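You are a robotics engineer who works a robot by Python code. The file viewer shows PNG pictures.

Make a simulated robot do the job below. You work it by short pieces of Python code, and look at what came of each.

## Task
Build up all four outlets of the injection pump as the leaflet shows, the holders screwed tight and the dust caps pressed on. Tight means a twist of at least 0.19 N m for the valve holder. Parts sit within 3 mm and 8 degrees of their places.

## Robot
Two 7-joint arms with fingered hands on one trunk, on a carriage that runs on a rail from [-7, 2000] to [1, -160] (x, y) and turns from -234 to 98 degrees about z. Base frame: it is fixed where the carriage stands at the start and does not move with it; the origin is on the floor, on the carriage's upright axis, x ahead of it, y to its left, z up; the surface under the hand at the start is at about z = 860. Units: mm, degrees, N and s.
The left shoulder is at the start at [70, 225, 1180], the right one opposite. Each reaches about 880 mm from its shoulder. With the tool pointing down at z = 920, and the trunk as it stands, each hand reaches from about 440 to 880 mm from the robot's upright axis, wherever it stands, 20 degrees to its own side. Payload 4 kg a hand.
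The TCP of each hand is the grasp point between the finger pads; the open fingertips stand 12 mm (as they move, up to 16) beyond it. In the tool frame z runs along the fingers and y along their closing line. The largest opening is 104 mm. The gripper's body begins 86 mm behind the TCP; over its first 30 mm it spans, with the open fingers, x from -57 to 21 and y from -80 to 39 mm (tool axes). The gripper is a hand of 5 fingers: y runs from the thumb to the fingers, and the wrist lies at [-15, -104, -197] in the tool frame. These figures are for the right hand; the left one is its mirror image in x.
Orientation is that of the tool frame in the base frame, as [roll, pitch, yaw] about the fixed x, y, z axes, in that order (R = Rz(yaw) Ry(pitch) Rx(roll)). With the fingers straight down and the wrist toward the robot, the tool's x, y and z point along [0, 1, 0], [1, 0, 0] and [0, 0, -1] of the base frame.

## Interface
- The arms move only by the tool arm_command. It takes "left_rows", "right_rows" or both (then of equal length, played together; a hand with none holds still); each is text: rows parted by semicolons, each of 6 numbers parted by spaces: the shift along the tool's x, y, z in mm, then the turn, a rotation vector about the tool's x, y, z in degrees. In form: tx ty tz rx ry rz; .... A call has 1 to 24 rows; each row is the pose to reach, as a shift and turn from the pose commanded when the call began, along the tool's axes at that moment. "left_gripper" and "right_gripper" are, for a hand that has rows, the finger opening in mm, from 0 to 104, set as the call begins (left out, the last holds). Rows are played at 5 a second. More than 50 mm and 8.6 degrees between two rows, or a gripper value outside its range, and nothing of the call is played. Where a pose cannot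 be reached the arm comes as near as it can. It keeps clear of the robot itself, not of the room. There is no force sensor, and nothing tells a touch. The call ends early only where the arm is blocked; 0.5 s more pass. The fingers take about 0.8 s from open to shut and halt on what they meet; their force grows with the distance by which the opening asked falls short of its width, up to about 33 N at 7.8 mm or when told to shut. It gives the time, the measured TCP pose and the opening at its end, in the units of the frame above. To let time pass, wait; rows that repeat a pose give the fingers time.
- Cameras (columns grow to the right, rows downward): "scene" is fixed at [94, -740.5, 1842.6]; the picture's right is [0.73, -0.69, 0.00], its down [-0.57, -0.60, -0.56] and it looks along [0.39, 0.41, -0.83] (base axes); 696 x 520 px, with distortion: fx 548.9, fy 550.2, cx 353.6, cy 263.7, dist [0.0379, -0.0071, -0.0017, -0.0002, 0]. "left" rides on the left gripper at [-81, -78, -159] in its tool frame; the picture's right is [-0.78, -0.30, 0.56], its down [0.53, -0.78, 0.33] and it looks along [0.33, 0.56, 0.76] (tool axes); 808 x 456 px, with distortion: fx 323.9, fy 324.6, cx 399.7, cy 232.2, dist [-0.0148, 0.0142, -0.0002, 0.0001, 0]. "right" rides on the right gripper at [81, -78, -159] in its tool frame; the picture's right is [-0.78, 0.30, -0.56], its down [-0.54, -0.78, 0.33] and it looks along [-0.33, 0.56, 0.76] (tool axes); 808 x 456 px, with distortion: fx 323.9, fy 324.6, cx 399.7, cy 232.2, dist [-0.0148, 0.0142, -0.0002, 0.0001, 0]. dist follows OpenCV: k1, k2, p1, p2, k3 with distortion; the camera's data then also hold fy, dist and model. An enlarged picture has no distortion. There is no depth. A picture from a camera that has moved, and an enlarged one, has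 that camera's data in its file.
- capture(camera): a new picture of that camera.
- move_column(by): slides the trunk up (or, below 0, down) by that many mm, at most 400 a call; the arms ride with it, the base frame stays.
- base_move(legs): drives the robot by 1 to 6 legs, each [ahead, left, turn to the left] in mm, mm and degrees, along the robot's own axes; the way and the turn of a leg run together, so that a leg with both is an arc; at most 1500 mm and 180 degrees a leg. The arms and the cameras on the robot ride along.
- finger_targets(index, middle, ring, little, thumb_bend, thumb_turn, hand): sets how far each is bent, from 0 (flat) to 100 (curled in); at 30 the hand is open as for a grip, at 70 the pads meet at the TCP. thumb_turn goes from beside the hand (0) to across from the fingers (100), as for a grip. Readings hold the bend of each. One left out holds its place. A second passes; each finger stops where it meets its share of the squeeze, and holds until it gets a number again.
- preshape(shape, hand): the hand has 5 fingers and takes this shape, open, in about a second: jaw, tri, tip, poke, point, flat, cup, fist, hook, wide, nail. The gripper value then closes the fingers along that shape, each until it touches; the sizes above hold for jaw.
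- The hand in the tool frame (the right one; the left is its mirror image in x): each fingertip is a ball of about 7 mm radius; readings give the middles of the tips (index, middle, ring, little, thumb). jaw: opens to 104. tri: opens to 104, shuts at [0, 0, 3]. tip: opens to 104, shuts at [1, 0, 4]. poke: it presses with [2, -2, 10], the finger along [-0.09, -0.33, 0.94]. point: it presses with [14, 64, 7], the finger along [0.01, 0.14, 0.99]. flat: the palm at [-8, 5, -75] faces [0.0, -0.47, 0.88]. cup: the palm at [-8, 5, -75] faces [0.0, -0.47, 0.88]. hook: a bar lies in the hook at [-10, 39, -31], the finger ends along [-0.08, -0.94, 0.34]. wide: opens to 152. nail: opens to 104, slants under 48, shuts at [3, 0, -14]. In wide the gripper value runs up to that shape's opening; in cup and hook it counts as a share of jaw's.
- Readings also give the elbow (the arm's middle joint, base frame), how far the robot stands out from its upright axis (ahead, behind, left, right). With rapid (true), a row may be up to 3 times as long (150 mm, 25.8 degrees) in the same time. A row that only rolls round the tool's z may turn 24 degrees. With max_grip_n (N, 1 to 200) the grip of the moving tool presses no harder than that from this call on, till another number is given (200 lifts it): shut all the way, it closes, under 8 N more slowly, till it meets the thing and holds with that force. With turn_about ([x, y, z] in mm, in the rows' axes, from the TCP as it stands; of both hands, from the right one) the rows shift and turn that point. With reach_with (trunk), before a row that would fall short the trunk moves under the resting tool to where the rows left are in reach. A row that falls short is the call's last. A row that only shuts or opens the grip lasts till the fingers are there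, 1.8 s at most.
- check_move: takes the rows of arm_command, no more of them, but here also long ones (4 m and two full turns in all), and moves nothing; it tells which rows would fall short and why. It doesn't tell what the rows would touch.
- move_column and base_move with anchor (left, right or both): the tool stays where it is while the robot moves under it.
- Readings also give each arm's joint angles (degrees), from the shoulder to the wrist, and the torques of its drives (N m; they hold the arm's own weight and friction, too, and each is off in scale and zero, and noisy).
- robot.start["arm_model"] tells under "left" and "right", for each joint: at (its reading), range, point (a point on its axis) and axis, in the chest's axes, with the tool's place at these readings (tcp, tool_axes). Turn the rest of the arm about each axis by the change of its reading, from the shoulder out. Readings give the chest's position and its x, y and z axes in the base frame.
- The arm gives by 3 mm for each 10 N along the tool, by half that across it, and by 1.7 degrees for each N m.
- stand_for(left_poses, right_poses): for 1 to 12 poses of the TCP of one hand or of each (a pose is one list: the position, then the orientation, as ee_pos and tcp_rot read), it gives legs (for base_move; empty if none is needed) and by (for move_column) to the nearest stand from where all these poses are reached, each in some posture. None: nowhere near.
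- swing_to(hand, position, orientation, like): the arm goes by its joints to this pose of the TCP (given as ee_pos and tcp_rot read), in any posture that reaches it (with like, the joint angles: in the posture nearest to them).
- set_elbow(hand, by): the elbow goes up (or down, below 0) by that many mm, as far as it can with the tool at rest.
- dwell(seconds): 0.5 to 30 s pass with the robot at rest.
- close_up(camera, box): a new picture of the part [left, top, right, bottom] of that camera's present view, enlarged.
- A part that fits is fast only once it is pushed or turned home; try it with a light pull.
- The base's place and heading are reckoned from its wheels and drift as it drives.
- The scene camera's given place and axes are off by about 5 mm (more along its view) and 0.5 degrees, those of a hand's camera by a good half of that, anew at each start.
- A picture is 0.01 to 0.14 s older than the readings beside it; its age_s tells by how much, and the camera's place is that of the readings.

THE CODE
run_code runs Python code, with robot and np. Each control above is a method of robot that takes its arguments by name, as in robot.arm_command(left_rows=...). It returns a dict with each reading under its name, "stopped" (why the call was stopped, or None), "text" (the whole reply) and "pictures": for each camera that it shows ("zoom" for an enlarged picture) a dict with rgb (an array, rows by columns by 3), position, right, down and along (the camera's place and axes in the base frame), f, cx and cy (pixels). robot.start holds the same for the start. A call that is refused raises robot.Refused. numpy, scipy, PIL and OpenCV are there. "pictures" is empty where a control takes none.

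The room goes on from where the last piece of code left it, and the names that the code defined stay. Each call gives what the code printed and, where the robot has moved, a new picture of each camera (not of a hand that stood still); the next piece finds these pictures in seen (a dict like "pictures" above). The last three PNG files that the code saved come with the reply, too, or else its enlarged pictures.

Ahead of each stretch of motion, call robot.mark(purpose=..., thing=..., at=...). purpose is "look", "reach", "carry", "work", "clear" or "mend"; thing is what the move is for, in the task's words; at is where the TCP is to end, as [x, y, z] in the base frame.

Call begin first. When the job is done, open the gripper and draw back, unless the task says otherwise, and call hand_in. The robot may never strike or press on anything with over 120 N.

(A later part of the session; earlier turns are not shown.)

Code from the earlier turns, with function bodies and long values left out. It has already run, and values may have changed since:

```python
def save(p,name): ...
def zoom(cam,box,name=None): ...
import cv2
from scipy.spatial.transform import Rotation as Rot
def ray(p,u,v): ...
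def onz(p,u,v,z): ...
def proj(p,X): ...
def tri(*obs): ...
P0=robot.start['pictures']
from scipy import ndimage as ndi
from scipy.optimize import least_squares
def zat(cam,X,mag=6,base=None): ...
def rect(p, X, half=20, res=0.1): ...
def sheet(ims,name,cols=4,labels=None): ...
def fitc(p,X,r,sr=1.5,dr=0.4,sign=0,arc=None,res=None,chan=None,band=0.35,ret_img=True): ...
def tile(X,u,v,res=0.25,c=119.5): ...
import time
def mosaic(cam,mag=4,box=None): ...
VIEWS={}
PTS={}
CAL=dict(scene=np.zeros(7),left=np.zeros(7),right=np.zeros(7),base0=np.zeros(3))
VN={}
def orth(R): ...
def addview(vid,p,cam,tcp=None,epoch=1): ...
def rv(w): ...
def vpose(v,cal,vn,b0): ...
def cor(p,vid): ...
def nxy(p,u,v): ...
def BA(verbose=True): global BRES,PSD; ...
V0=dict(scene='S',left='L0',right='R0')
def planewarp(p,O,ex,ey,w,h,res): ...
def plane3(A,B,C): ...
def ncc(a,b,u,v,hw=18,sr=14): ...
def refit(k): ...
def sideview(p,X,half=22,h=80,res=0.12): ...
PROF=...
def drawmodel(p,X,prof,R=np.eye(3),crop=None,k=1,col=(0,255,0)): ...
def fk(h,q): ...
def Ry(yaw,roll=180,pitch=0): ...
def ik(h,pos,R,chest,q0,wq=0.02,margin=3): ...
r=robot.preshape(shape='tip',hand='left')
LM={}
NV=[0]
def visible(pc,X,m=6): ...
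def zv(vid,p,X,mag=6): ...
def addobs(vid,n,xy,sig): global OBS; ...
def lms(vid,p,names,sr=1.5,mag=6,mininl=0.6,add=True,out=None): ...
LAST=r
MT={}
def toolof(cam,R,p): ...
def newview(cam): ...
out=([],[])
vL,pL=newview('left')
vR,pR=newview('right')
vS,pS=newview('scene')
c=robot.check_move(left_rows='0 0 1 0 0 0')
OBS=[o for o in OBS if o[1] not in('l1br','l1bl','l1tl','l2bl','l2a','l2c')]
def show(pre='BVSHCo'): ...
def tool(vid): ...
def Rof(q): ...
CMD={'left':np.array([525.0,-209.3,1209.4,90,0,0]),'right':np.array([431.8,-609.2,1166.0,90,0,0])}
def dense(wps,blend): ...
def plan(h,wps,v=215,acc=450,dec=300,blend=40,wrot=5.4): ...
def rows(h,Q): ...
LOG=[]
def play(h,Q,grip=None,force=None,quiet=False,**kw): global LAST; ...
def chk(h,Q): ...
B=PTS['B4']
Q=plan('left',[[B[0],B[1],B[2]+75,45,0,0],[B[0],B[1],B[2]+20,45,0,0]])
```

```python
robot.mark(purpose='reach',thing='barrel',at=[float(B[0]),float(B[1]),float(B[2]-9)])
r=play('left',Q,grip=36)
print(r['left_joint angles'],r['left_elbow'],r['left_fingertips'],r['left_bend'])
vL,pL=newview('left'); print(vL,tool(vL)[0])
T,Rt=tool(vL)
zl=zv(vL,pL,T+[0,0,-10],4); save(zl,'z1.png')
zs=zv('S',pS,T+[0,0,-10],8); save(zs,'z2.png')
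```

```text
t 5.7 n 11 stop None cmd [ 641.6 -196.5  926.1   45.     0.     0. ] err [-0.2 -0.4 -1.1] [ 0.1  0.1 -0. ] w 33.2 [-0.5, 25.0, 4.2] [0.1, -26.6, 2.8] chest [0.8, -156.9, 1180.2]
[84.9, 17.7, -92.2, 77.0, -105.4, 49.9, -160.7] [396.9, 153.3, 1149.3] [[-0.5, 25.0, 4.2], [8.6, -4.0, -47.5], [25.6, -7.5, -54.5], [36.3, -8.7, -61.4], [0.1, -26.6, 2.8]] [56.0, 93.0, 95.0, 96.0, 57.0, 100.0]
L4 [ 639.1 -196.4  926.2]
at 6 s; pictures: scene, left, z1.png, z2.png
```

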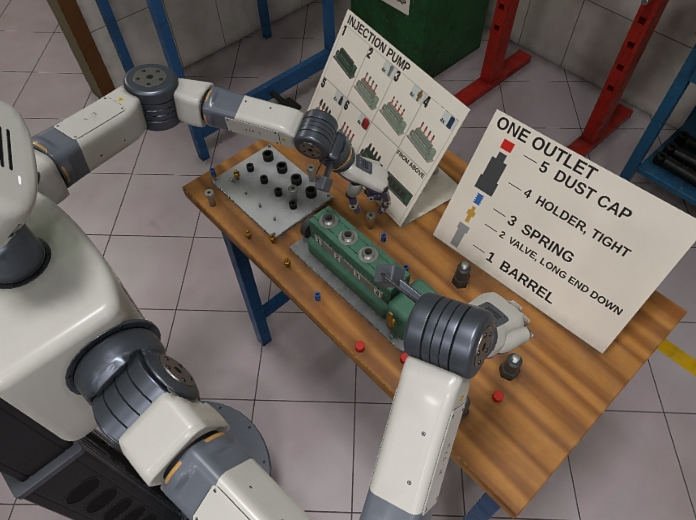

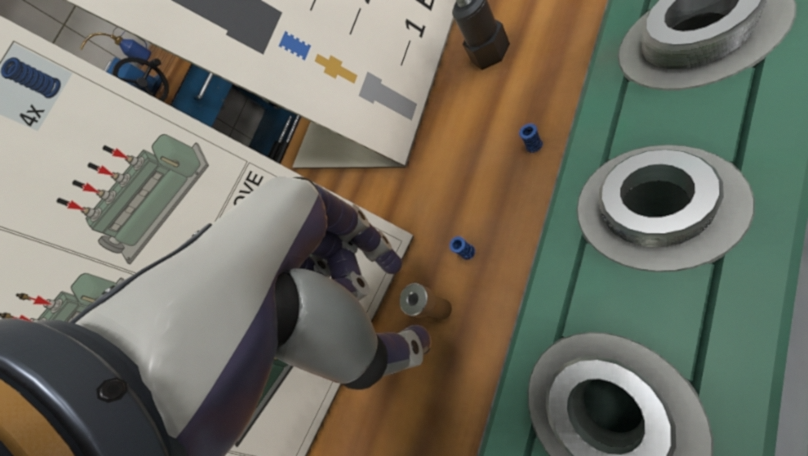

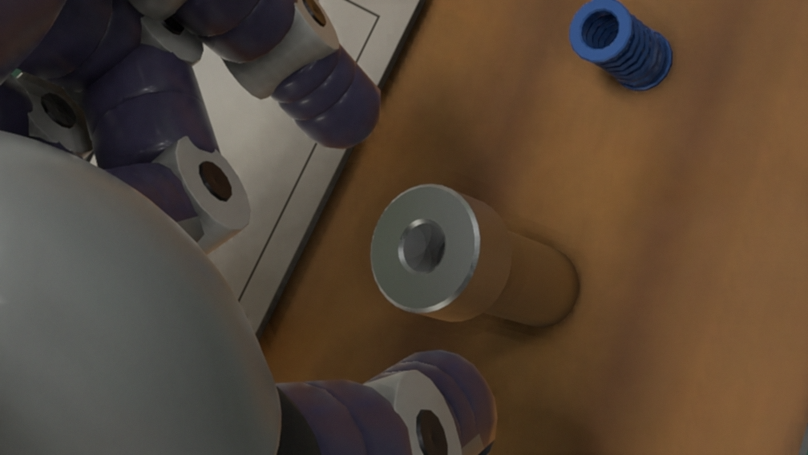

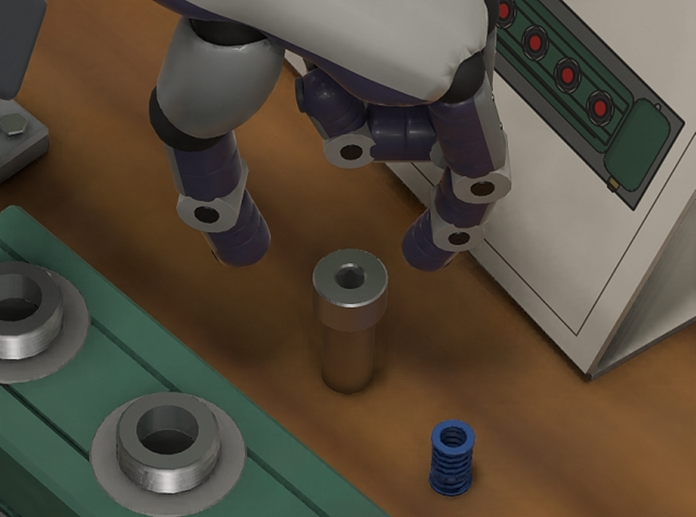

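```python
import inspect
VINFO={}
def setprior(vid,rd,cmd):
    v=VIEWS[vid]; VINFO[vid]=dict(cam=v['tcp'].copy(),rd=np.array(rd,float),cmd=np.array(cmd[:3],float))
    m=0.2*v['tcp']+0.4*np.array(rd)+0.4*np.array(cmd[:3]); sh=m-v['tcp']
    v['p_raw']=v['p'].copy(); v['p']=v['p']+sh; v['tcp']=m; v['sig']=np.array([.5,.5,.5,.06,.06,.06])
def newview(cam):
    p=robot.capture(camera=cam)['pictures'][cam]
    if cam=='scene': return 'S',p
    for k,v in VIEWS.items():
        if v['cam']==cam and np.allclose(v.get('p_raw',v['p']),p['position'],atol=1e-6) and np.allclose(v['R'][2],p['along'],atol=2e-4): return k,p
    NV[0]+=1; vid='%s%d'%(cam[0].upper(),NV[0])
    addview(vid,p,cam,toolof(cam,orth(np.array([p['right'],p['down'],p['along']])),np.array(p['position']))[0],1)
    setprior(vid,LAST[cam+'_ee_pos'],CMD[cam])
    return vid,p
setprior('L4',LAST['left_ee_pos'],CMD['left'])
setprior('L2',[525.0,-210.1,1209.6],[525.0,-209.3,1209.4]); setprior('R3',[432.4,-609.5,1166.1],[431.8,-609.2,1166.0])
out=([],[])
a=lms(vL,pL,['S3','S4','B4','H1'],sr=3,out=out)
a=lms(vL,pL,['o1','o2','o3'],sr=3,out=out,mag=3)
sheet(out[0],'z1.png',7,out[1])
BA()
show('BSo')
T,Rt=tool(vL); print(T, np.degrees(Rot.from_matrix(Rt@Rof(CMD['left']).T).as_rotvec()))
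def ballview(p,X,half=12,res=0.06):
    d=np.array(X)-p['position']; d/=np.linalg.norm(d); ex=np.cross(p['down'],d); ex/=np.linalg.norm(ex); ey=np.cross(d,ex)
    im,_=planewarp(p,np.array(X)-half*ex-half*ey,ex,ey,2*half,2*half,res); im=np.ascontiguousarray(im)
    im=(255*(im/255.)**0.6).astype(np.uint8)
    c=half/res
    for a in np.radians(np.arange(0,360,10)): cv2.circle(im,(int(c+7/res*np.cos(a)),int(c+7/res*np.sin(a))),1,(0,255,0),-1)
    cv2.circle(im,(int(c),int(c)),2,(0,255,0),-1)
    return im,ex,ey
ims=[]
for k in (0,4):
    X=T+Rt@np.array(LAST['left_fingertips'][k])
    for vid,p,m in ((vL,pL,6),('S',pS,8)):
        im,ex,ey=ballview(zv(vid,p,X,m),X); ims.append(im); print(k,vid,'right in tool',(Rt.T@ex).round(2).tolist(),'down',(Rt.T@ey).round(2).tolist())
sheet(ims,'z2.png',4)
```

```text
scene [-0.05 -1.13 -9.27 -0.03  0.46  0.19 -0.04] +- [1.78 1.5  2.7  0.05 0.09 0.12 0.1 ]
left [ 2.72 -1.43  0.75  0.02 -0.05  0.06  0.05] +- [1.32 1.05 1.8  0.09 0.07 0.12 0.08]
right [ 1.15 -2.27  4.36  0.15 -0.23 -0.25  0.01] +- [1.44 1.14 1.83 0.1  0.07 0.12 0.07]
base0 [ 0.59  0.59 -0.04] +- [0.68 0.74 0.05]
 view S n 122 med 0.11 max 2.3 V2 
 view L0 n 72 med 0.11 max 0.7 o2 [-0.03 -0.03  0.27 -0.01  0.02  0.  ]
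 view R0 n 65 med 0.10 max 0.9 B4 [ 0.08  0.08 -0.15  0.01  0.02 -0.02]
 view L2 n 12 med 0.28 max 0.9 V4 [ 0.13  0.14 -0.25 -0.01  0.01  0.01]
 view R3 n 9 med 0.33 max 0.7 C2 [ 0.07 -0.07  0.11 -0.02 -0.02 -0.01]
 view L4 n 4 med 0.31 max 0.6 B4 [-0.22 -0.1   0.01 -0.01 -0.03 -0.  ]
B1 [422.1 105.1 902.4] B2 [637.5  -3.  913.7] B3 [564.8 -24.5 913.7] B4 [ 646.7 -196.9  902.4]
S1 [477.9 181.6 878.5] S2 [ 433.6 -258.4  878.5] S3 [ 641.7 -243.9  878.5] S4 [ 616.3 -336.5  878.5]
o1 [ 531.4 -189.8  984.2] o2 [ 531.6 -248.   984.2] o3 [ 531.9 -306.2  984.2] o4 [ 532.2 -364.4  984.2]
[ 640.8 -196.7  925.7] [ 0.2  0.1 -0. ]
0 L4 right in tool [-0.77, -0.28, 0.57] down [0.5, -0.82, 0.26]
0 S right in tool [0.01, 1.0, -0.04] down [-0.77, 0.03, 0.64]
4 L4 right in tool [-0.79, -0.32, 0.52] down [0.42, -0.91, 0.07]
4 S right in tool [0.03, 1.0, -0.0] down [-0.77, 0.03, 0.64]
at 6 s; pictures: z1.png, z2.png
```

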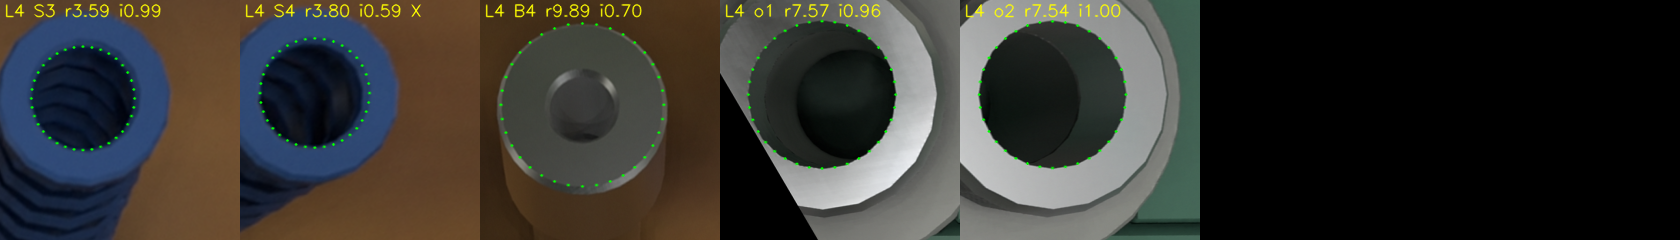

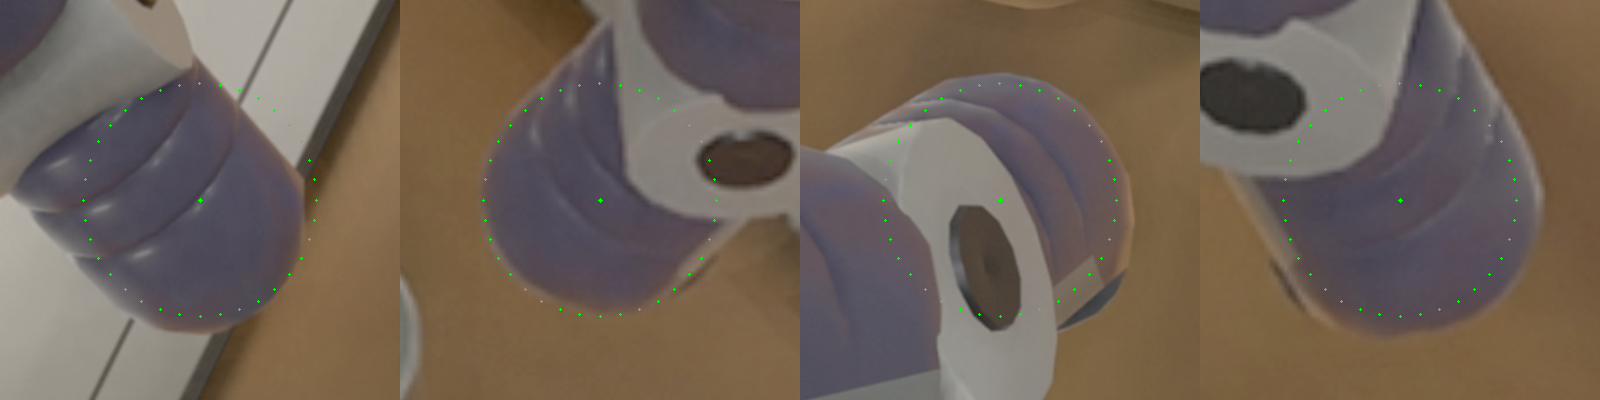

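```python
PIN={'left':np.array([0.2,-0.3,3.5]),'right':np.array([0.,-0.3,3.5])}
def aim(h,vid,target,c,yaw=None,a=None,b=None):
    """commanded pose that brings tool point c to target, from the pose seen in view vid"""
    q=CMD[h].copy()
    if yaw is not None: q[3]=yaw
    if a is not None: q[4]=a
    if b is not None: q[5]=b
    T,Rt=tool(vid); Rd=Rof(q)@Rof(CMD[h]).T@Rt
    q[:3]+=np.array(target)-Rd@c-T
    return q
q=aim('left',vL,PTS['B4']-[0,0,5.5],PIN['left'],a=-1.8)
w=q.copy(); w[2]+=14
Q=plan('left',[w,q],blend=6,acc=300,dec=200); print(Q)
robot.mark(purpose='reach',thing='barrel',at=q[:3].tolist())
r=play('left',Q)
vL,pL=newview('left')
out=([],[])
a=lms(vL,pL,['S3','S4','B4'],sr=1.5,out=out)
a=lms(vL,pL,['o1','o2'],sr=1.5,out=out,mag=2)
BA(False); T,Rt=tool(vL); print(T,VINFO[vL],Rt.T@(PTS['B4']-[0,0,5.5]-T))
sheet(out[0],'z1.png',7,out[1])
```

```text
[[ 643.6 -196.6  922.3   45.    -0.6    0. ]
 [ 647.3 -197.   911.9   45.    -1.7    0. ]
 [ 647.5 -197.   903.7   45.    -1.8    0. ]
 [ 647.5 -197.   900.8   45.    -1.8    0. ]]
t 6.8 n 4 stop None cmd [ 647.5 -197.   900.8   45.    -1.8    0. ] err [-0.1  0.1 -0.6] [ 0.1 -0.1  0. ] w 33.2 [-0.5, 25.0, 4.2] [0.1, -26.6, 2.8] chest [0.9, -157.0, 1180.2]
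[ 647.3 -196.8  900.5] {'cam': array([ 646.8, -196.2,  900.9]), 'rd': array([ 647.4, -196.9,  900.2]), 'cmd': array([ 647.5, -197. ,  900.8])} [-0.7 -0.5  3.3]
at 7 s; pictures: scene, left, z1.png
```

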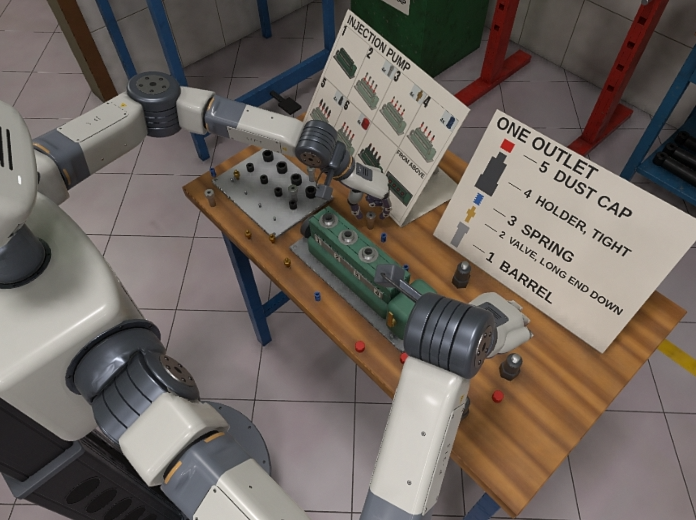

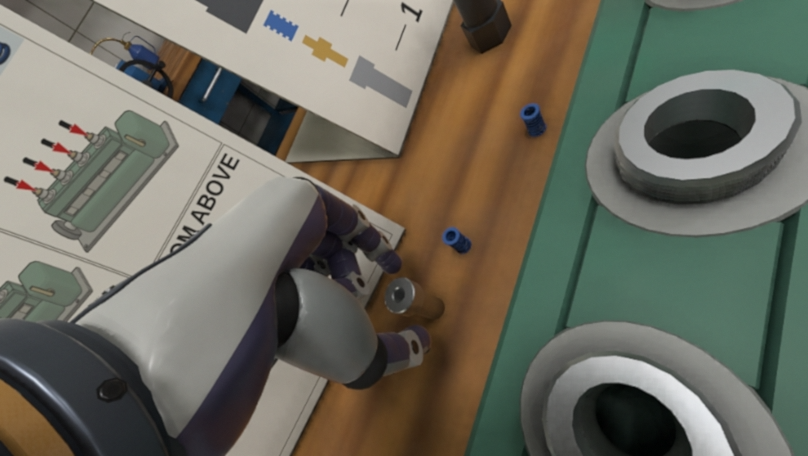

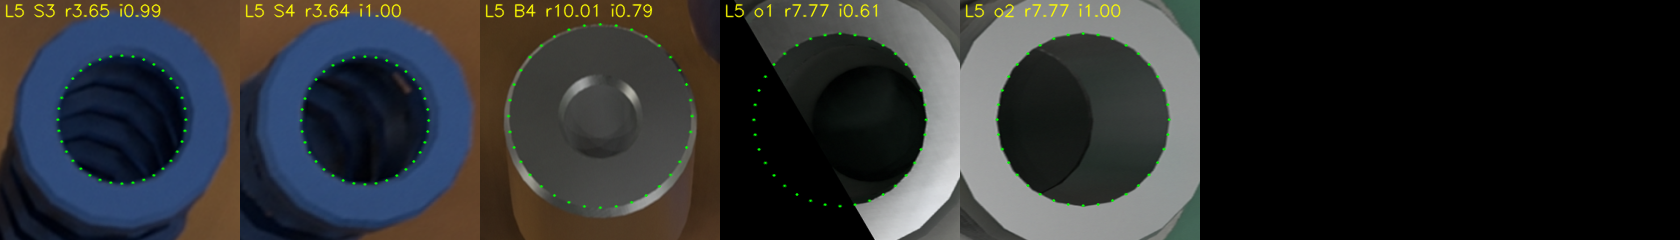

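```python
r=play('left',[CMD['left']],grip=0,force=8)
print(r['left_fingertips'],r['left_bend'])
vL,pL=newview('left')
T,Rt=tool(vL)
X=PTS['B4']
PROF['B']=[(-44,7.3),(-12,7.3),(-12,10.25),(-0.6,10.25),(0,4.55)]
zl=zv(vL,pL,X-[0,0,20],6); zs=zv('S',pS,X-[0,0,20],8)
sheet([drawmodel(zl,X,PROF['B'],crop=70,k=600),drawmodel(zs,X,PROF['B'],crop=70,k=600)],'z1.png',2)
```

```text
t 7.9 n 1 stop None cmd [ 647.5 -197.   900.8   45.    -1.8    0. ] err [-0.  -0.  -0.5] [ 0.1 -0.1  0. ] w 15.3 [-1.1, 15.9, 4.0] [0.7, -15.5, 2.2] chest [1.0, -157.0, 1180.2]
[[-1.1, 15.9, 4.0], [9.5, -3.6, -50.3], [24.8, -6.3, -58.5], [35.5, -8.3, -63.7], [0.7, -15.5, 2.2]] [63.0, 95.0, 97.0, 98.0, 65.0, 100.0]
at 8 s; pictures: scene, left, z1.png
```

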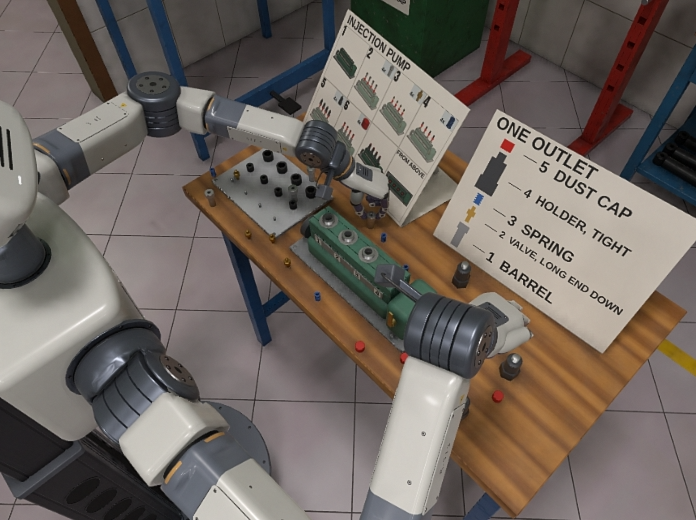

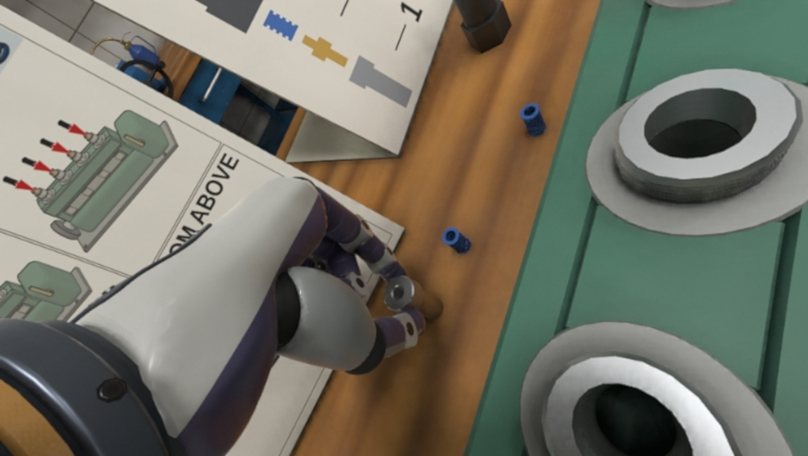

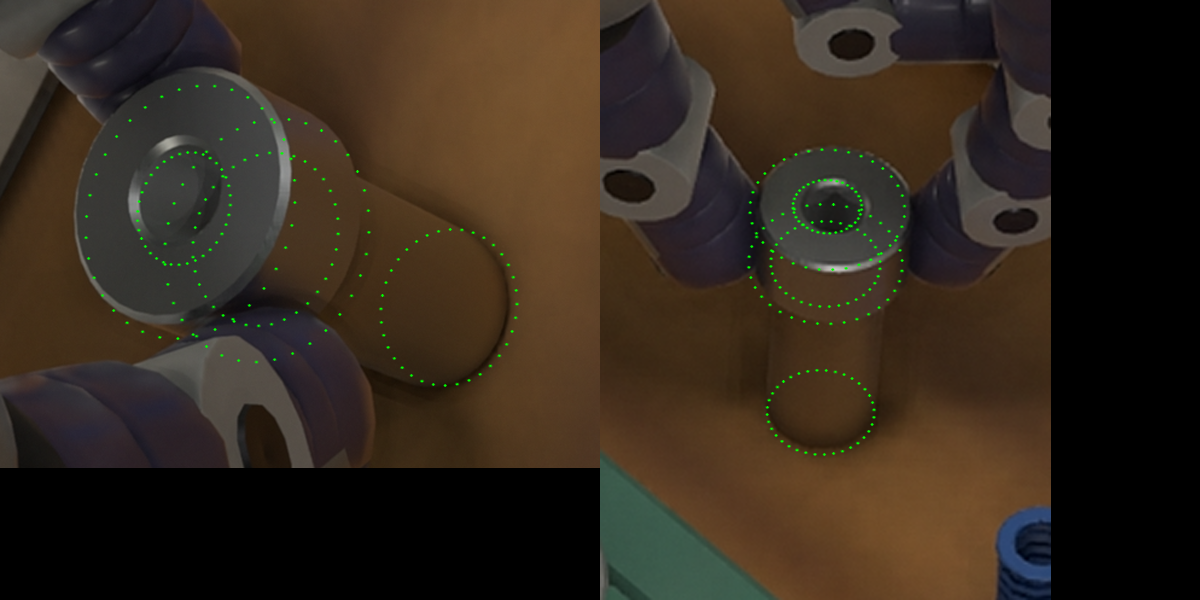

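```python
def nominal(h,target,c,yaw,a=None,b=0,bias=None):
    q=np.array([0,0,0,yaw,CMD[h][4] if a is None else a,b],float)
    q[:3]=np.array(target)-Rof(q)@np.array(c)-(np.array([-0.2,0,-0.4]) if bias is None else bias)
    return q
cb=np.array([-0.7,0.4,3.3])+rv([1.8,0,0])@np.array([0,0,38.])   # barrel's bottom in the tool frame
q=nominal('left',PTS['o4']+[0,0,6],cb,45)
w1=CMD['left'].copy(); w1[2]=1050; w1[:2]+=[-8,-12]; w0=CMD['left'].copy(); w0[2]+=30
w2=q.copy(); w2[2]=1056
Q=plan('left',[w0,w1,w2,q],blend=[15,75,25]); print(Q[:,:4].T)
t=chk('left',Q); print(t[:200])
assert t.startswith('every row')
robot.mark(purpose='carry',thing='barrel',at=q[:3].tolist())
r=play('left',Q); print(r['left_joint angles'],r['left_elbow'])
vL,pL=newview('left'); vR,pR=newview('right')
T,Rt=tool(vL)
X=PTS['o4']+[0,0,22]
zl=zv(vL,pL,X,4); zr=zv(vR,pR,X,6)
save(zl,'z1.png'); save(zr,'z2.png')
```

```text
[[ 647.5  647.   644.5  639.2  622.3  599.5  576.   553.8  537.6  532.5  532.4]
 [-197.  -197.7 -201.5 -209.2 -233.8 -266.7 -300.6 -332.7 -356.  -363.5 -363.5]
 [ 910.4  936.6  976.2 1016.1 1043.4 1052.2 1053.6 1054.8 1052.7 1038.7 1032.1]
 [  45.    45.    45.    45.    45.    45.    45.    45.    45.    45.    45. ]]
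every row is in reach
left fingertips at the last pose, as now bent (base frame): [[542.0, -375.0, 1028.0], [535.0, -353.0, 1081.0], [544.0, -339.0, 1089.0], [551.0, -331.0, 1095.0], [522.0, -353.0, 1
t 10.5 n 11 stop None cmd [ 532.4 -363.5 1032.1   45.    -1.8    0. ] err [-0.7  0.  -0.3] [ 0.1 -0.1  0. ] w 15.4 [-1.1, 15.9, 4.0] [0.7, -15.5, 2.2] chest [1.0, -156.9, 1180.2]
[96.7, -1.3, -90.3, 82.0, -109.7, 61.1, -134.9] [407.6, 43.5, 1220.2]
at 11 s; pictures: scene, left, z1.png, z2.png
```

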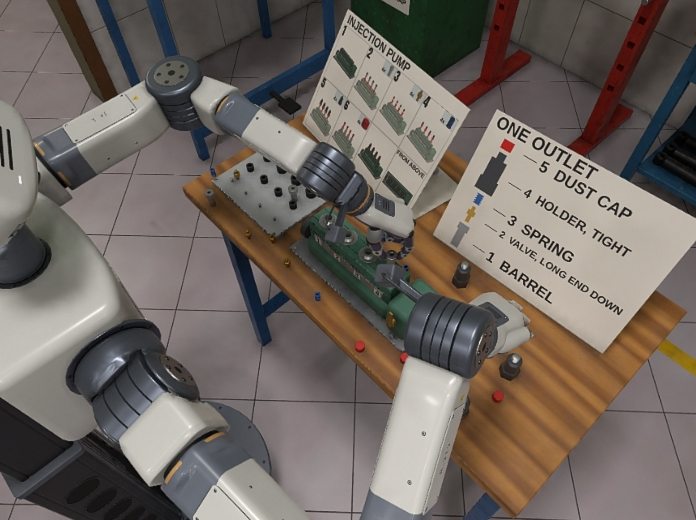

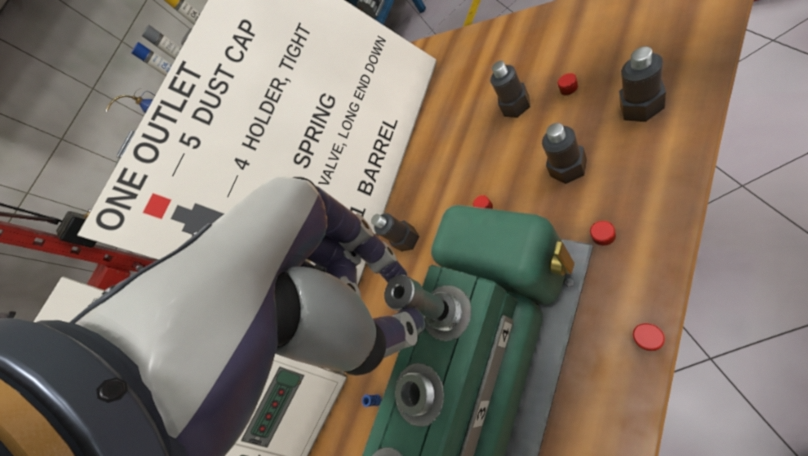

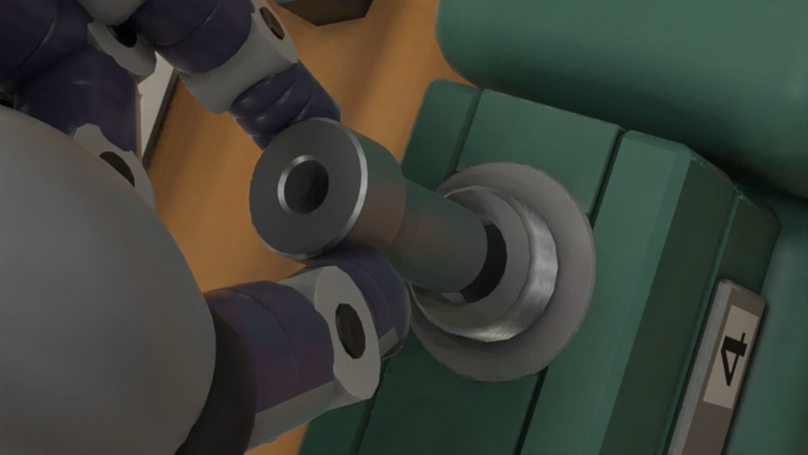

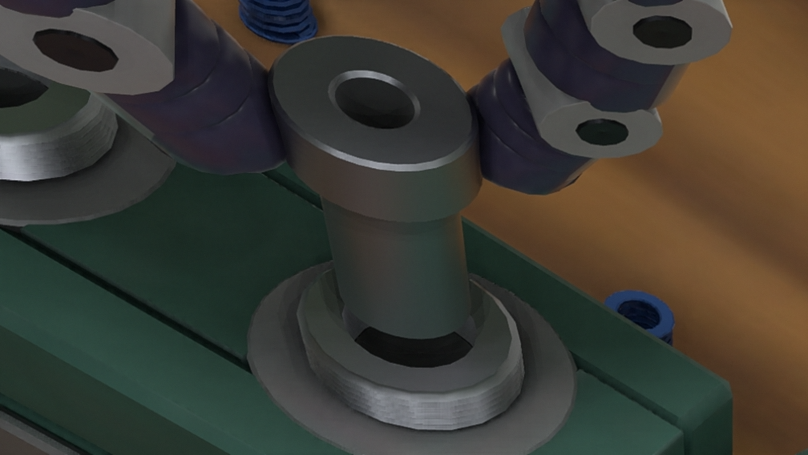

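```python
# models: origin at the bottom of the part, z up. outline = solid outer profile; rings = visible edges; cyl = cylinder sides
DIM=dict(B=dict(L=43.5,rs=7.25,hh=12.,rh=10.25,ch=0.6,ri=4.0),
 V=dict(L=30.,rs=3.5,z1=13.,z2=22.,rc=7.1,rp=3.0,ch=0.75),
 S=dict(L=20.,r=6.0,ri=3.7),
 C=dict(L=15.,r=9.4,ch=0.9),
 H=dict(L=69.,zh=23.,rb=14.,zb=57.,rn=7.,ch=2.5,af=16.))
def model(k,d):
    if k=='B':
        L=d['L'];c=d['ch']
        return dict(out=[(0,d['rs']),(L-d['hh'],d['rs']),(L-d['hh']+1e-3,d['rh']),(L-c,d['rh']),(L,d['rh']-c)],
          rings=[(0,d['rs']),(L-d['hh'],d['rh']),(L-c,d['rh']),(L,d['rh']-c),(L,d['ri']+c)],cyl=[(1,L-d['hh'],d['rs']),(L-d['hh'],L-c,d['rh'])])
    if k=='V':
        L=d['L'];c=d['ch']
        return dict(out=[(0,d['rs']),(d['z1'],d['rs']),(d['z1']+1e-3,d['rc']),(d['z2']-c,d['rc']),(d['z2'],d['rc']-c),(d['z2']+1e-3,d['rp']),(L-c,d['rp']),(L,d['rp']-c)],
          rings=[(0,d['rs']),(d['z1'],d['rc']),(d['z2']-c,d['rc']),(d['z2'],d['rc']-c),(d['z2']+.01,d['rp']),(L-c,d['rp']),(L,d['rp']-c)],cyl=[(0.5,d['z1'],d['rs']),(d['z1'],d['z2']-c,d['rc']),(d['z2'],L-c,d['rp'])])
    if k=='S':
        return dict(out=[(0,d['r']),(d['L'],d['r'])],rings=[(0,d['r']),(d['L'],d['r']),(d['L'],d['ri'])],cyl=[],sil=[0])
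    if k=='C':
        L=d['L'];c=d['ch']
        return dict(out=[(0,d['r']),(L-c,d['r']),(L,d['r']-c)],rings=[(0,d['r']),(L-c,d['r']),(L,d['r']-c)],cyl=[(0,L-c,d['r'])])
def axR(t): return rv([t[0],t[1],0])
def occl(P,C,caps):
    d=C-P; d/=np.linalg.norm(d,axis=1,keepdims=True); hit=np.zeros(len(P),bool)
    for a,b,r in caps:
        for s in np.linspace(0,1,8):
            w=a+(b-a)*s-P; t=np.maximum((w*d).sum(1),0); hit|=np.linalg.norm(w-t[:,None]*d,axis=1)<r
    return hit
def fingercaps(h,vid):
    T,Rt=tool(vid); ft=np.array(LAST[h+'_fingertips']); caps=[]
    for k,s,r in ((0,1,7.3),(4,-1,8.3)):
        a=ft[k]; b=a+np.array([0,s*0.55,-0.83])*13; c=b+np.array([0,s*0.35,-0.93])*25
        caps+=[(T+Rt@a,T+Rt@b,r),(T+Rt@b,T+Rt@c,r+2.5)]
    return caps
def samples(m,X,R,C,step=0.7):
    Cl=R.T@(C-X); P=[];Tn=[];ids=[]
    for i,(z,r) in enumerate(m['rings']):
        th=np.linspace(0,2*np.pi,int(40+r*5) if 'n' not in m else m['n'][i],endpoint=False)
        P.append(np.stack([r*np.cos(th),r*np.sin(th),0*th+z],1)); Tn.append(np.stack([-np.sin(th),np.cos(th),0*th],1))
    az=np.arctan2(Cl[1],Cl[0]); D=np.hypot(Cl[0],Cl[1])
    for z0,z1,r in m['cyl']:
        for s in (-1,1):
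            a=az+s*np.arccos(min(r/D,1)); zz=np.linspace(z0,z1,26)[1:-1]
            P.append(np.stack([0*zz+r*np.cos(a),0*zz+r*np.sin(a),zz],1)); Tn.append(np.tile([0,0,1.],(len(zz),1)))
    for a,b in m.get('lines',[]):
        t=np.linspace(0,1,18)[1:-1,None]; P.append(a+(b-a)*t); Tn.append(np.tile((b-a)/np.linalg.norm(b-a),(16,1)))
    P=np.vstack(P);Tn=np.vstack(Tn)
    return P,Tn,Cl
def selfvis(m,P,Cl):
    zs,rs=np.array(m['out']).T; d=Cl-P; d/=np.linalg.norm(d,axis=1,keepdims=True); vis=np.ones(len(P),bool)
    for t in np.r_[np.arange(0.3,3,0.3),np.arange(3,70,0.7)]:
        q=P+t*d; ins=(q[:,2]>zs[0]+.02)&(q[:,2]<zs[-1]-.02)&(np.hypot(q[:,0],q[:,1])<np.interp(q[:,2],zs,rs)-0.08)
        if 'inside' in m: ins|=m['inside'](q)
        vis&=~ins
    return vis
def mkmodel(k,d,x): return model(k,d) if k!='H' else modelH(d,x[5])
def fitpart(k,pics,X0,t0=(0,0),caps=(),free=(),prior=(3,3,2,3,3),wins=(1.2,0.8,0.5,0.35,0.25,0.25),zmin=None,K=520,spin=0.,coarse=0):
    d=dict(DIM[k]); x0=np.r_[X0,t0,spin,[d[f] for f in free]].astype(float); x=x0.copy(); pr=np.r_[prior,10,[1.]*len(free)]
    F=[(255*(p['rgb']/255.)**0.7).astype(np.float32) for p in pics]
    def geo(x,p):
        dd=dict(d); dd.update(dict(zip(free,x[6:]))); m=mkmodel(k,dd,x); R=axR(x[3:5])
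        P,Tn,Cl=samples(m,x[:3],R,p['position']); return m,R,P,Tn,Cl
    for win in wins:
        dat=[]
        for p,f in zip(pics,F):
            m,R,P,Tn,Cl=geo(x,p); W=x[:3]+P@R.T
            vis=selfvis(m,P,Cl)&~occl(W,p['position'],caps)
            if zmin is not None: vis&=W[:,2]>zmin
            uv=proj(p,W); tv=proj(p,W+0.1*Tn@R.T)-uv; tv/=np.linalg.norm(tv,axis=1,keepdims=True)+1e-9; nv=np.stack([-tv[:,1],tv[:,0]],1)
            ppm=p['f']/((x[:3]-p['position'])@p['along']); wp=max(win*ppm,2.0)
            vis&=(uv.min(1)>wp+3)&(uv[:,0]<f.shape[1]-wp-3)&(uv[:,1]<f.shape[0]-wp-3)
            s=np.arange(-wp-3,wp+3.01,0.25); prof=0
            for o in (-2,-1,0,1,2):
                q=(uv+tv*o*max(1,0.12*ppm))[:,None]+s[None,:,None]*nv[:,None]
                prof=prof+cv2.remap(f,q[...,0].astype(np.float32),q[...,1].astype(np.float32),cv2.INTER_LINEAR)/5
            g=np.linalg.norm(ndi.gaussian_filter1d(prof,4*max(0.7,0.12*wp),axis=1,order=1),axis=2)*4
            pk=(g>=np.roll(g,1,1))&(g>=np.roll(g,-1,1))&(np.abs(s)<wp)[None]
            sc=np.where(pk,np.sqrt(g)*np.exp(-0.5*(s/wp*1.2)**2),0); j=sc.argmax(1); gs=g[np.arange(len(j)),j]
            ok=vis&(sc.max(1)>0)&(gs>0.8)
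            dat.append((p,ok,uv+s[j][:,None]*nv,nv,np.clip(gs/4,0.2,1)/(0.06*ppm+0.35),ppm,vis))
        def res(x):
            r=[]
            for p,ok,tg,nv,w,ppm,_ in dat:
                m,R,P,Tn,Cl=geo(x,p); uv=proj(p,x[:3]+P[ok]@R.T); e=((uv-tg[ok])*nv[ok]).sum(1)*w[ok]; c=max(1,win*2)
                r.append(np.sign(e)*c*np.sqrt(np.log1p((e/c)**2))*0.4)
            return np.r_[np.concatenate(r),(x-x0)/pr]
        sol=least_squares(res,x,x_scale=1.,max_nfev=12); x=sol.x
    sd=np.sqrt(np.diag(np.linalg.inv(sol.jac.T@sol.jac))); ims=[];inl=[]
    for p,ok,tg,nv,w,ppm,vis in dat:
        m,R,P,Tn,Cl=geo(x,p); uv=proj(p,x[:3]+P@R.T); e=np.abs(((uv-tg)*nv).sum(1)); good=ok&(e<0.1*ppm+0.4); inl.append(round(good.sum()/max(vis.sum(),1),2))
        mg=int(7*ppm); lo=np.maximum(uv.min(0)-mg,0).astype(int); hi=(uv.max(0)+mg).astype(int)
        im=(255*(p['rgb'][lo[1]:hi[1],lo[0]:hi[0]]/255.)**0.7).astype(np.uint8); kk=K/max(im.shape[:2]); im=cv2.resize(im,None,fx=kk,fy=kk,interpolation=cv2.INTER_CUBIC)
        for (u,v),gd,vs in zip((uv-lo+.5)*kk-.5,good,vis):
            if vs: cv2.circle(im,(int(u*16),int(v*16)),12,(0,255,0) if gd else (255,0,0),-1,cv2.LINE_AA,4)
        ims.append(im)
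    return dict(X=x[:3],t=x[3:5],spin=x[5],dims=dict(zip(free,x[6:].round(2))),sd=sd,inl=inl,ims=ims)
out=([],[])
a=lms(vL,pL,['o3','o4','C1','C2','C4','S3','H2','H4'],sr=1.5,out=out,mininl=0.45)
BA(False); T,Rt=tool(vL); print(T,VINFO[vL]); show('o')
sheet([cv2.resize(i,(180,180),interpolation=cv2.INTER_AREA) for i in out[0]],'z2.png',8,out[1])
X0=T+Rt@cb
zl=zv(vL,pL,X0+[0,0,20],6); zr=zv(vR,pR,X0+[0,0,20],6)
f=fitpart('B',[zl,zr],X0,caps=fingercaps('left',vL),free=('L','rs','hh','rh','ch','ri'),wins=(1.5,1.2,0.8,0.5,0.35,0.25,0.25),K=700)
with np.printoptions(precision=2): print(X0,f['X'],f['t'],f['dims'],f['sd'],f['inl'],f['X']-PTS['o4'])
sheet(f['ims'],'z1.png',2)
```

```text
[ 532.4 -363.7 1031.9] {'cam': array([ 532.8, -362. , 1032.5]), 'rd': array([ 531.7, -363.5, 1031.8]), 'cmd': array([ 532.4, -363.5, 1032.1])}
o1 [ 531.8 -189.8  984.3] o2 [ 532.  -248.   984.3] o3 [ 532.1 -306.1  984.3] o4 [ 532.3 -364.3  984.3]
Traceback (most recent call last):
  File "code23", line 103, in <module>
    f=fitpart('B',[zl,zr],X0,caps=fingercaps('left',vL),free=('L','rs','hh','rh','ch','ri'),wins=(1.5,1.2,0.8,0.5,0.35,0.25,0.25),K=700)
  File "code23", line 87, in fitpart
    sol=least_squares(res,x,x_scale=1.,max_nfev=12); x=sol.x
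  File "code23", line 84, in res
    m,R,P,Tn,Cl=geo(x,p); uv=proj(p,x[:3]+P[ok]@R.T); e=((uv-tg[ok])*nv[ok]).sum(1)*w[ok]; c=max(1,win*2)
                                          ~^^^^
IndexError: boolean index did not match indexed array along axis 0; size of axis is 504 but size of corresponding boolean axis is 505
at 11 s; pictures: z2.png
```

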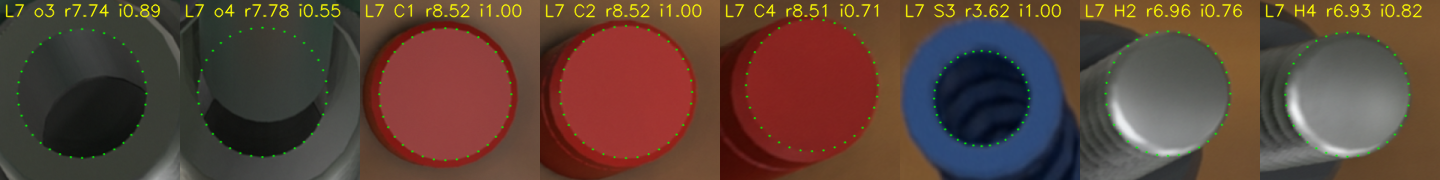

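```python
_model=model
def model(k,d):
    m=_model(k,d); m['n']=[int(40+r*5) for z,r in _model(k,DIM[k])['rings']]; return m
f=fitpart('B',[zl,zr],X0,caps=fingercaps('left',vL),free=('L','rs','hh','rh','ch','ri'),wins=(1.5,1.2,0.8,0.5,0.35,0.25,0.25),K=700)
with np.printoptions(precision=2): print(X0,f['X'],f['t'],f['dims'],f['sd'],f['inl'],f['X']-PTS['o4'])
sheet(f['ims'],'z1.png',2)
```

```text
[ 532.15 -364.45  990.65] [ 530.78 -364.62  992.22] [1.34 0.35] {'L': np.float64(43.19), 'rs': np.float64(7.48), 'hh': np.float64(12.28), 'rh': np.float64(9.89), 'ch': np.float64(0.0), 'ri': np.float64(4.58)} [ 0.08  0.06  0.16  0.09  0.13 10.    0.17  0.03  0.11  0.02  0.03  0.04] [np.float64(0.46), np.float64(0.9)] [-1.49 -0.35  7.92]
at 11 s; pictures: z1.png
```

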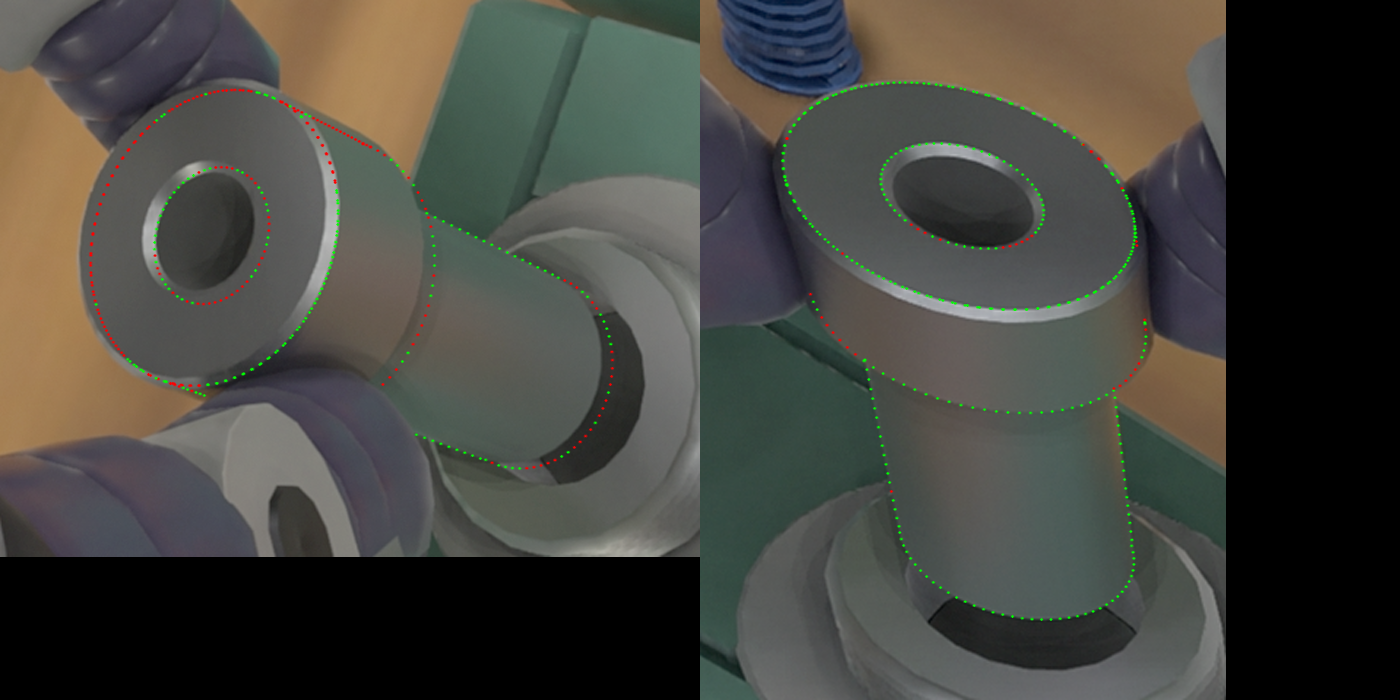

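```python
_m2=_model
def _model(k,d):
    m=_m2(k,d)
    if k=='B':
        c=d['ch']; m['out']=[(0,d['rs']-c),(c,d['rs'])]+m['out'][1:]; m['rings'][0]=(c,d['rs']); m['rings']+=[(d['L']-c,d['ri'])]
        m['hole']=(d['L'],d['ri'],c)
    return m
_sv=selfvis
def selfvis(m,P,Cl):
    vis=_sv(m,P,Cl)
    if 'hole' in m:
        L,ri,c=m['hole']; inn=(np.abs(P[:,2]-(L-c))<1e-3)&(np.hypot(P[:,0],P[:,1])<ri+.01)
        d=Cl-P; q=P+d*(c/d[:,2:]); vis[inn]=np.hypot(q[inn,0],q[inn,1])<ri+c-0.1
    return vis
rng=np.random.default_rng(0)
def search(k,pics,X0,t0=(0,0),caps=(),sig=(1.2,1.2,1.0,2,2),zmin=None,spin=0.,N=900,its=9,scales=(0.35,0.3,0.22,0.16,0.12,0.1,0.08,0.08,0.08)):
    m=mkmodel(k,DIM[k],np.r_[X0,t0,spin]); R0=axR(t0); X0=np.array(X0,float); S_=[]
    zc=m['out'][-1][0]*0.7
    for p in pics:
        P,Tn,Cl=samples(m,X0,R0,p['position']); W=X0+P@R0.T
        vis=selfvis(m,P,Cl)&~occl(W,p['position'],caps)
        if zmin is not None: vis&=W[:,2]>zmin
        P=P[vis];Tn=Tn[vis];W=W[vis]; uv=proj(p,W); tv=proj(p,W+0.1*Tn@R0.T)-uv; tv/=np.linalg.norm(tv,axis=1,keepdims=True)+1e-9
        J=np.stack([(proj(p,W+0.5*e)-proj(p,W-0.5*e)) for e in np.eye(3)],-1)   # n,2,3
        arm=W-(X0+R0@[0,0,zc]); Jr=np.stack([np.einsum('nij,nj->ni',J,np.cross(e,arm))*np.pi/180 for e in np.eye(3)[:2]],-1)
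        ppm=p['f']/((X0-p['position'])@p['along']); mg=int(8*ppm); lo=np.maximum(uv.min(0)-mg,0).astype(int); hi=(uv.max(0)+mg).astype(int)
        f=(255*(p['rgb'][lo[1]:hi[1],lo[0]:hi[0]]/255.)**0.7).astype(np.float32)
        S_.append((f,uv-lo,np.concatenate([J,Jr],-1),tv,ppm))
    sig=np.array(sig,float); mu=np.zeros(5); C=np.diag(sig**2); best=None
    for it in range(its):
        c=rng.multivariate_normal(mu,C,N)
        if best is not None: c[0]=best
        sc=np.zeros(N)
        for f,uv,J,tv,ppm in S_:
            s=max(0.9,scales[min(it,len(scales)-1)]*ppm); fb=cv2.GaussianBlur(f,(0,0),s); gy,gx=np.gradient(fb,axis=(0,1))
            q=(uv[None]+np.einsum('nij,cj->cni',J,c)).astype(np.float32); u=np.ascontiguousarray(q[...,0]);v=np.ascontiguousarray(q[...,1])
            a=cv2.remap(gx,u,v,cv2.INTER_LINEAR);b=cv2.remap(gy,u,v,cv2.INTER_LINEAR)
            gn=np.linalg.norm(-a*tv[None,:,1:]+b*tv[None,:,:1],axis=-1); gt=np.linalg.norm(a*tv[None,:,:1]+b*tv[None,:,1:],axis=-1)
            sc+=np.sqrt(np.maximum(gn-gt,0)*s).mean(1)
        sc/=len(S_); sc-=0.01*((c/sig)**2).sum(1)
        e=c[np.argsort(-sc)[:N//15]]; best=e[0]; mu=e[:N//40].mean(0); C=np.cov(e.T)*1.3+np.diag((sig*0.02)**2)
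    t=np.array(t0)+best[3:]; X=X0+R0@[0,0,zc]+best[:3]-axR(t)@[0,0,zc]
    return X,t,sc.max()
def locate(k,pics,X0,t0=(0,0),caps=(),sig=(1.2,1.2,1.0,2,2),zmin=None,free=(),K=520,tries=2,spin=0.):
    c=[search(k,pics,X0,t0,caps,sig,zmin,spin) for _ in range(tries)]; X,t,s=max(c,key=lambda a:a[2])
    f=fitpart(k,pics,X,t,caps,free=free,prior=np.array(sig)*0.5,wins=(0.3,0.25,0.2)+((0.2,0.2) if free else ()),zmin=zmin,K=K,spin=spin); f['score']=[round(float(a[2]),2) for a in c]; f['inl']=[float(a) for a in f['inl']]
    return f
DIM['B'].update(L=43.8,rs=7.4,hh=12.,rh=10.45,ch=0.6,ri=4.0)
t0=time.time()
f=locate('B',[zl,zr],X0+[-1,0,1],caps=fingercaps('left',vL),free=('L','rs','hh','rh','ch','ri'),K=700)
with np.printoptions(precision=2): print(time.time()-t0,f['score'],f['X'],f['t'],f['dims'],f['sd'],f['inl'],f['X']-PTS['o4'])
sheet(f['ims'],'z1.png',2)
```

```text
3.0742695331573486 [2.29, 2.34] [ 530.79 -364.59  991.62] [1.29 0.4 ] {'L': np.float64(43.7), 'rs': np.float64(7.49), 'hh': np.float64(12.03), 'rh': np.float64(10.5), 'ch': np.float64(0.61), 'ri': np.float64(3.97)} [ 0.08  0.05  0.15  0.09  0.12 10.    0.16  0.03  0.21  0.02  0.02  0.02] [0.44, 0.87] [-1.47 -0.33  7.31]
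at 11 s; pictures: z1.png
```

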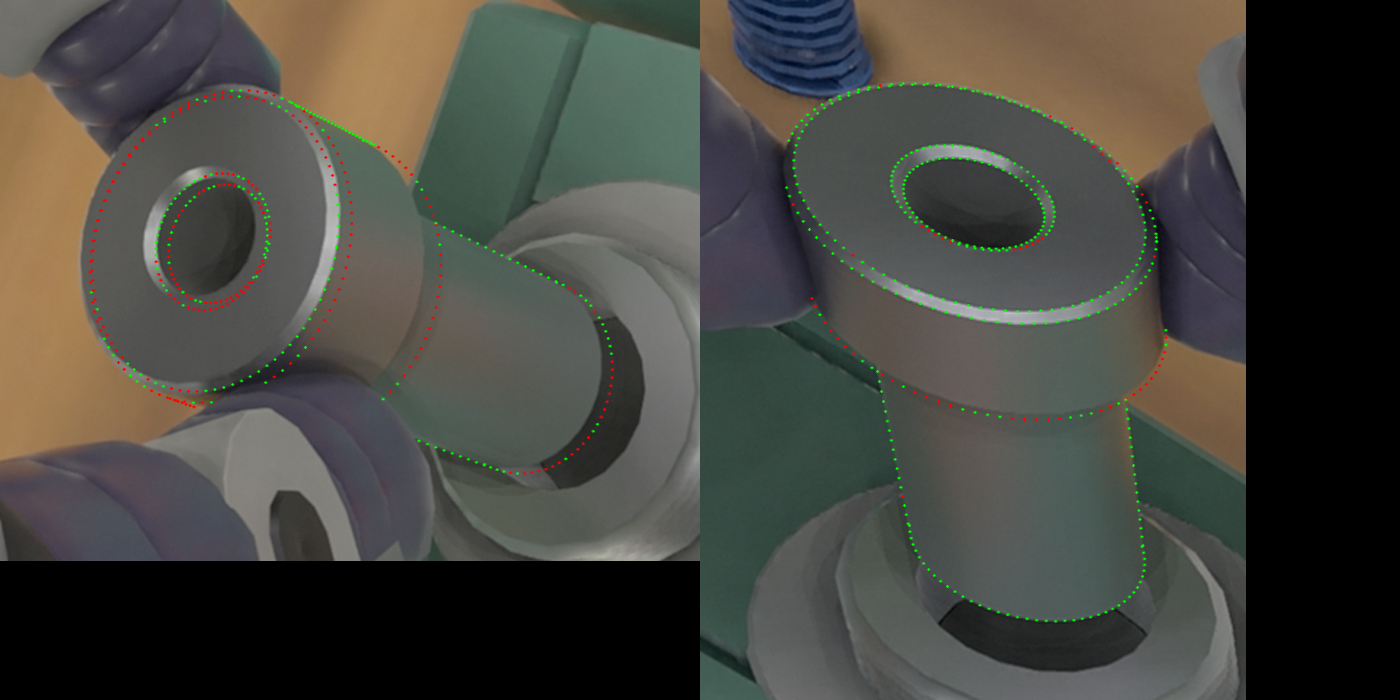

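```python
print(vR,VINFO[vR])
out=([],[])
a=lms(vR,pR,['o3','o4','C1','C2','S3','H2','H4','H1'],sr=1.5,out=out,mininl=0.45)
BA(False); print(tool(vR)[0],tool('R3')[0],tool(vL)[0]); print(out[1])
zl=zv(vL,pL,X0+[0,0,20],6); zr=zv(vR,pR,X0+[0,0,20],6)
DIM['B'].update(L=43.7,rs=7.49,hh=12.,rh=10.5,ch=0.6,ri=3.97)
f=locate('B',[zl,zr],X0+[-1,0,1],caps=fingercaps('left',vL),free=('L','rs','hh','rh','ch','ri'),K=700)
with np.printoptions(precision=2): print(f['score'],f['X'],f['t'],f['dims'],f['sd'],f['inl'],f['X']-PTS['o4'])
sheet(f['ims'],'z1.png',2)
```

```text
R8 {'cam': array([ 431.6, -609. , 1166.5]), 'rd': array([ 432.8, -609.3, 1166.1]), 'cmd': array([ 431.8, -609.2, 1166. ])}
[ 432.6 -609.4 1166.4] [ 432.3 -609.4 1166.6] [ 532.3 -363.6 1031.9]
['R8 o3 r7.74 i0.77', 'R8 o4 r7.76 i0.53', 'R8 C1 r8.49 i1.00', 'R8 C2 r8.49 i1.00', 'R8 S3 r3.65 i1.00', 'R8 H2 r6.96 i0.82', 'R8 H4 r6.97 i0.76', 'R8 H1 r6.91 i0.78']
[3.4, 3.4] [ 531.99 -364.66  991.11] [1.47 0.2 ] {'L': np.float64(44.1), 'rs': np.float64(7.53), 'hh': np.float64(11.43), 'rh': np.float64(10.51), 'ch': np.float64(0.62), 'ri': np.float64(3.98)} [ 0.07  0.04  0.12  0.06  0.1  10.    0.13  0.03  0.07  0.02  0.02  0.02] [0.94, 0.95] [-0.18 -0.33  6.88]
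at 11 s; pictures: z1.png
```

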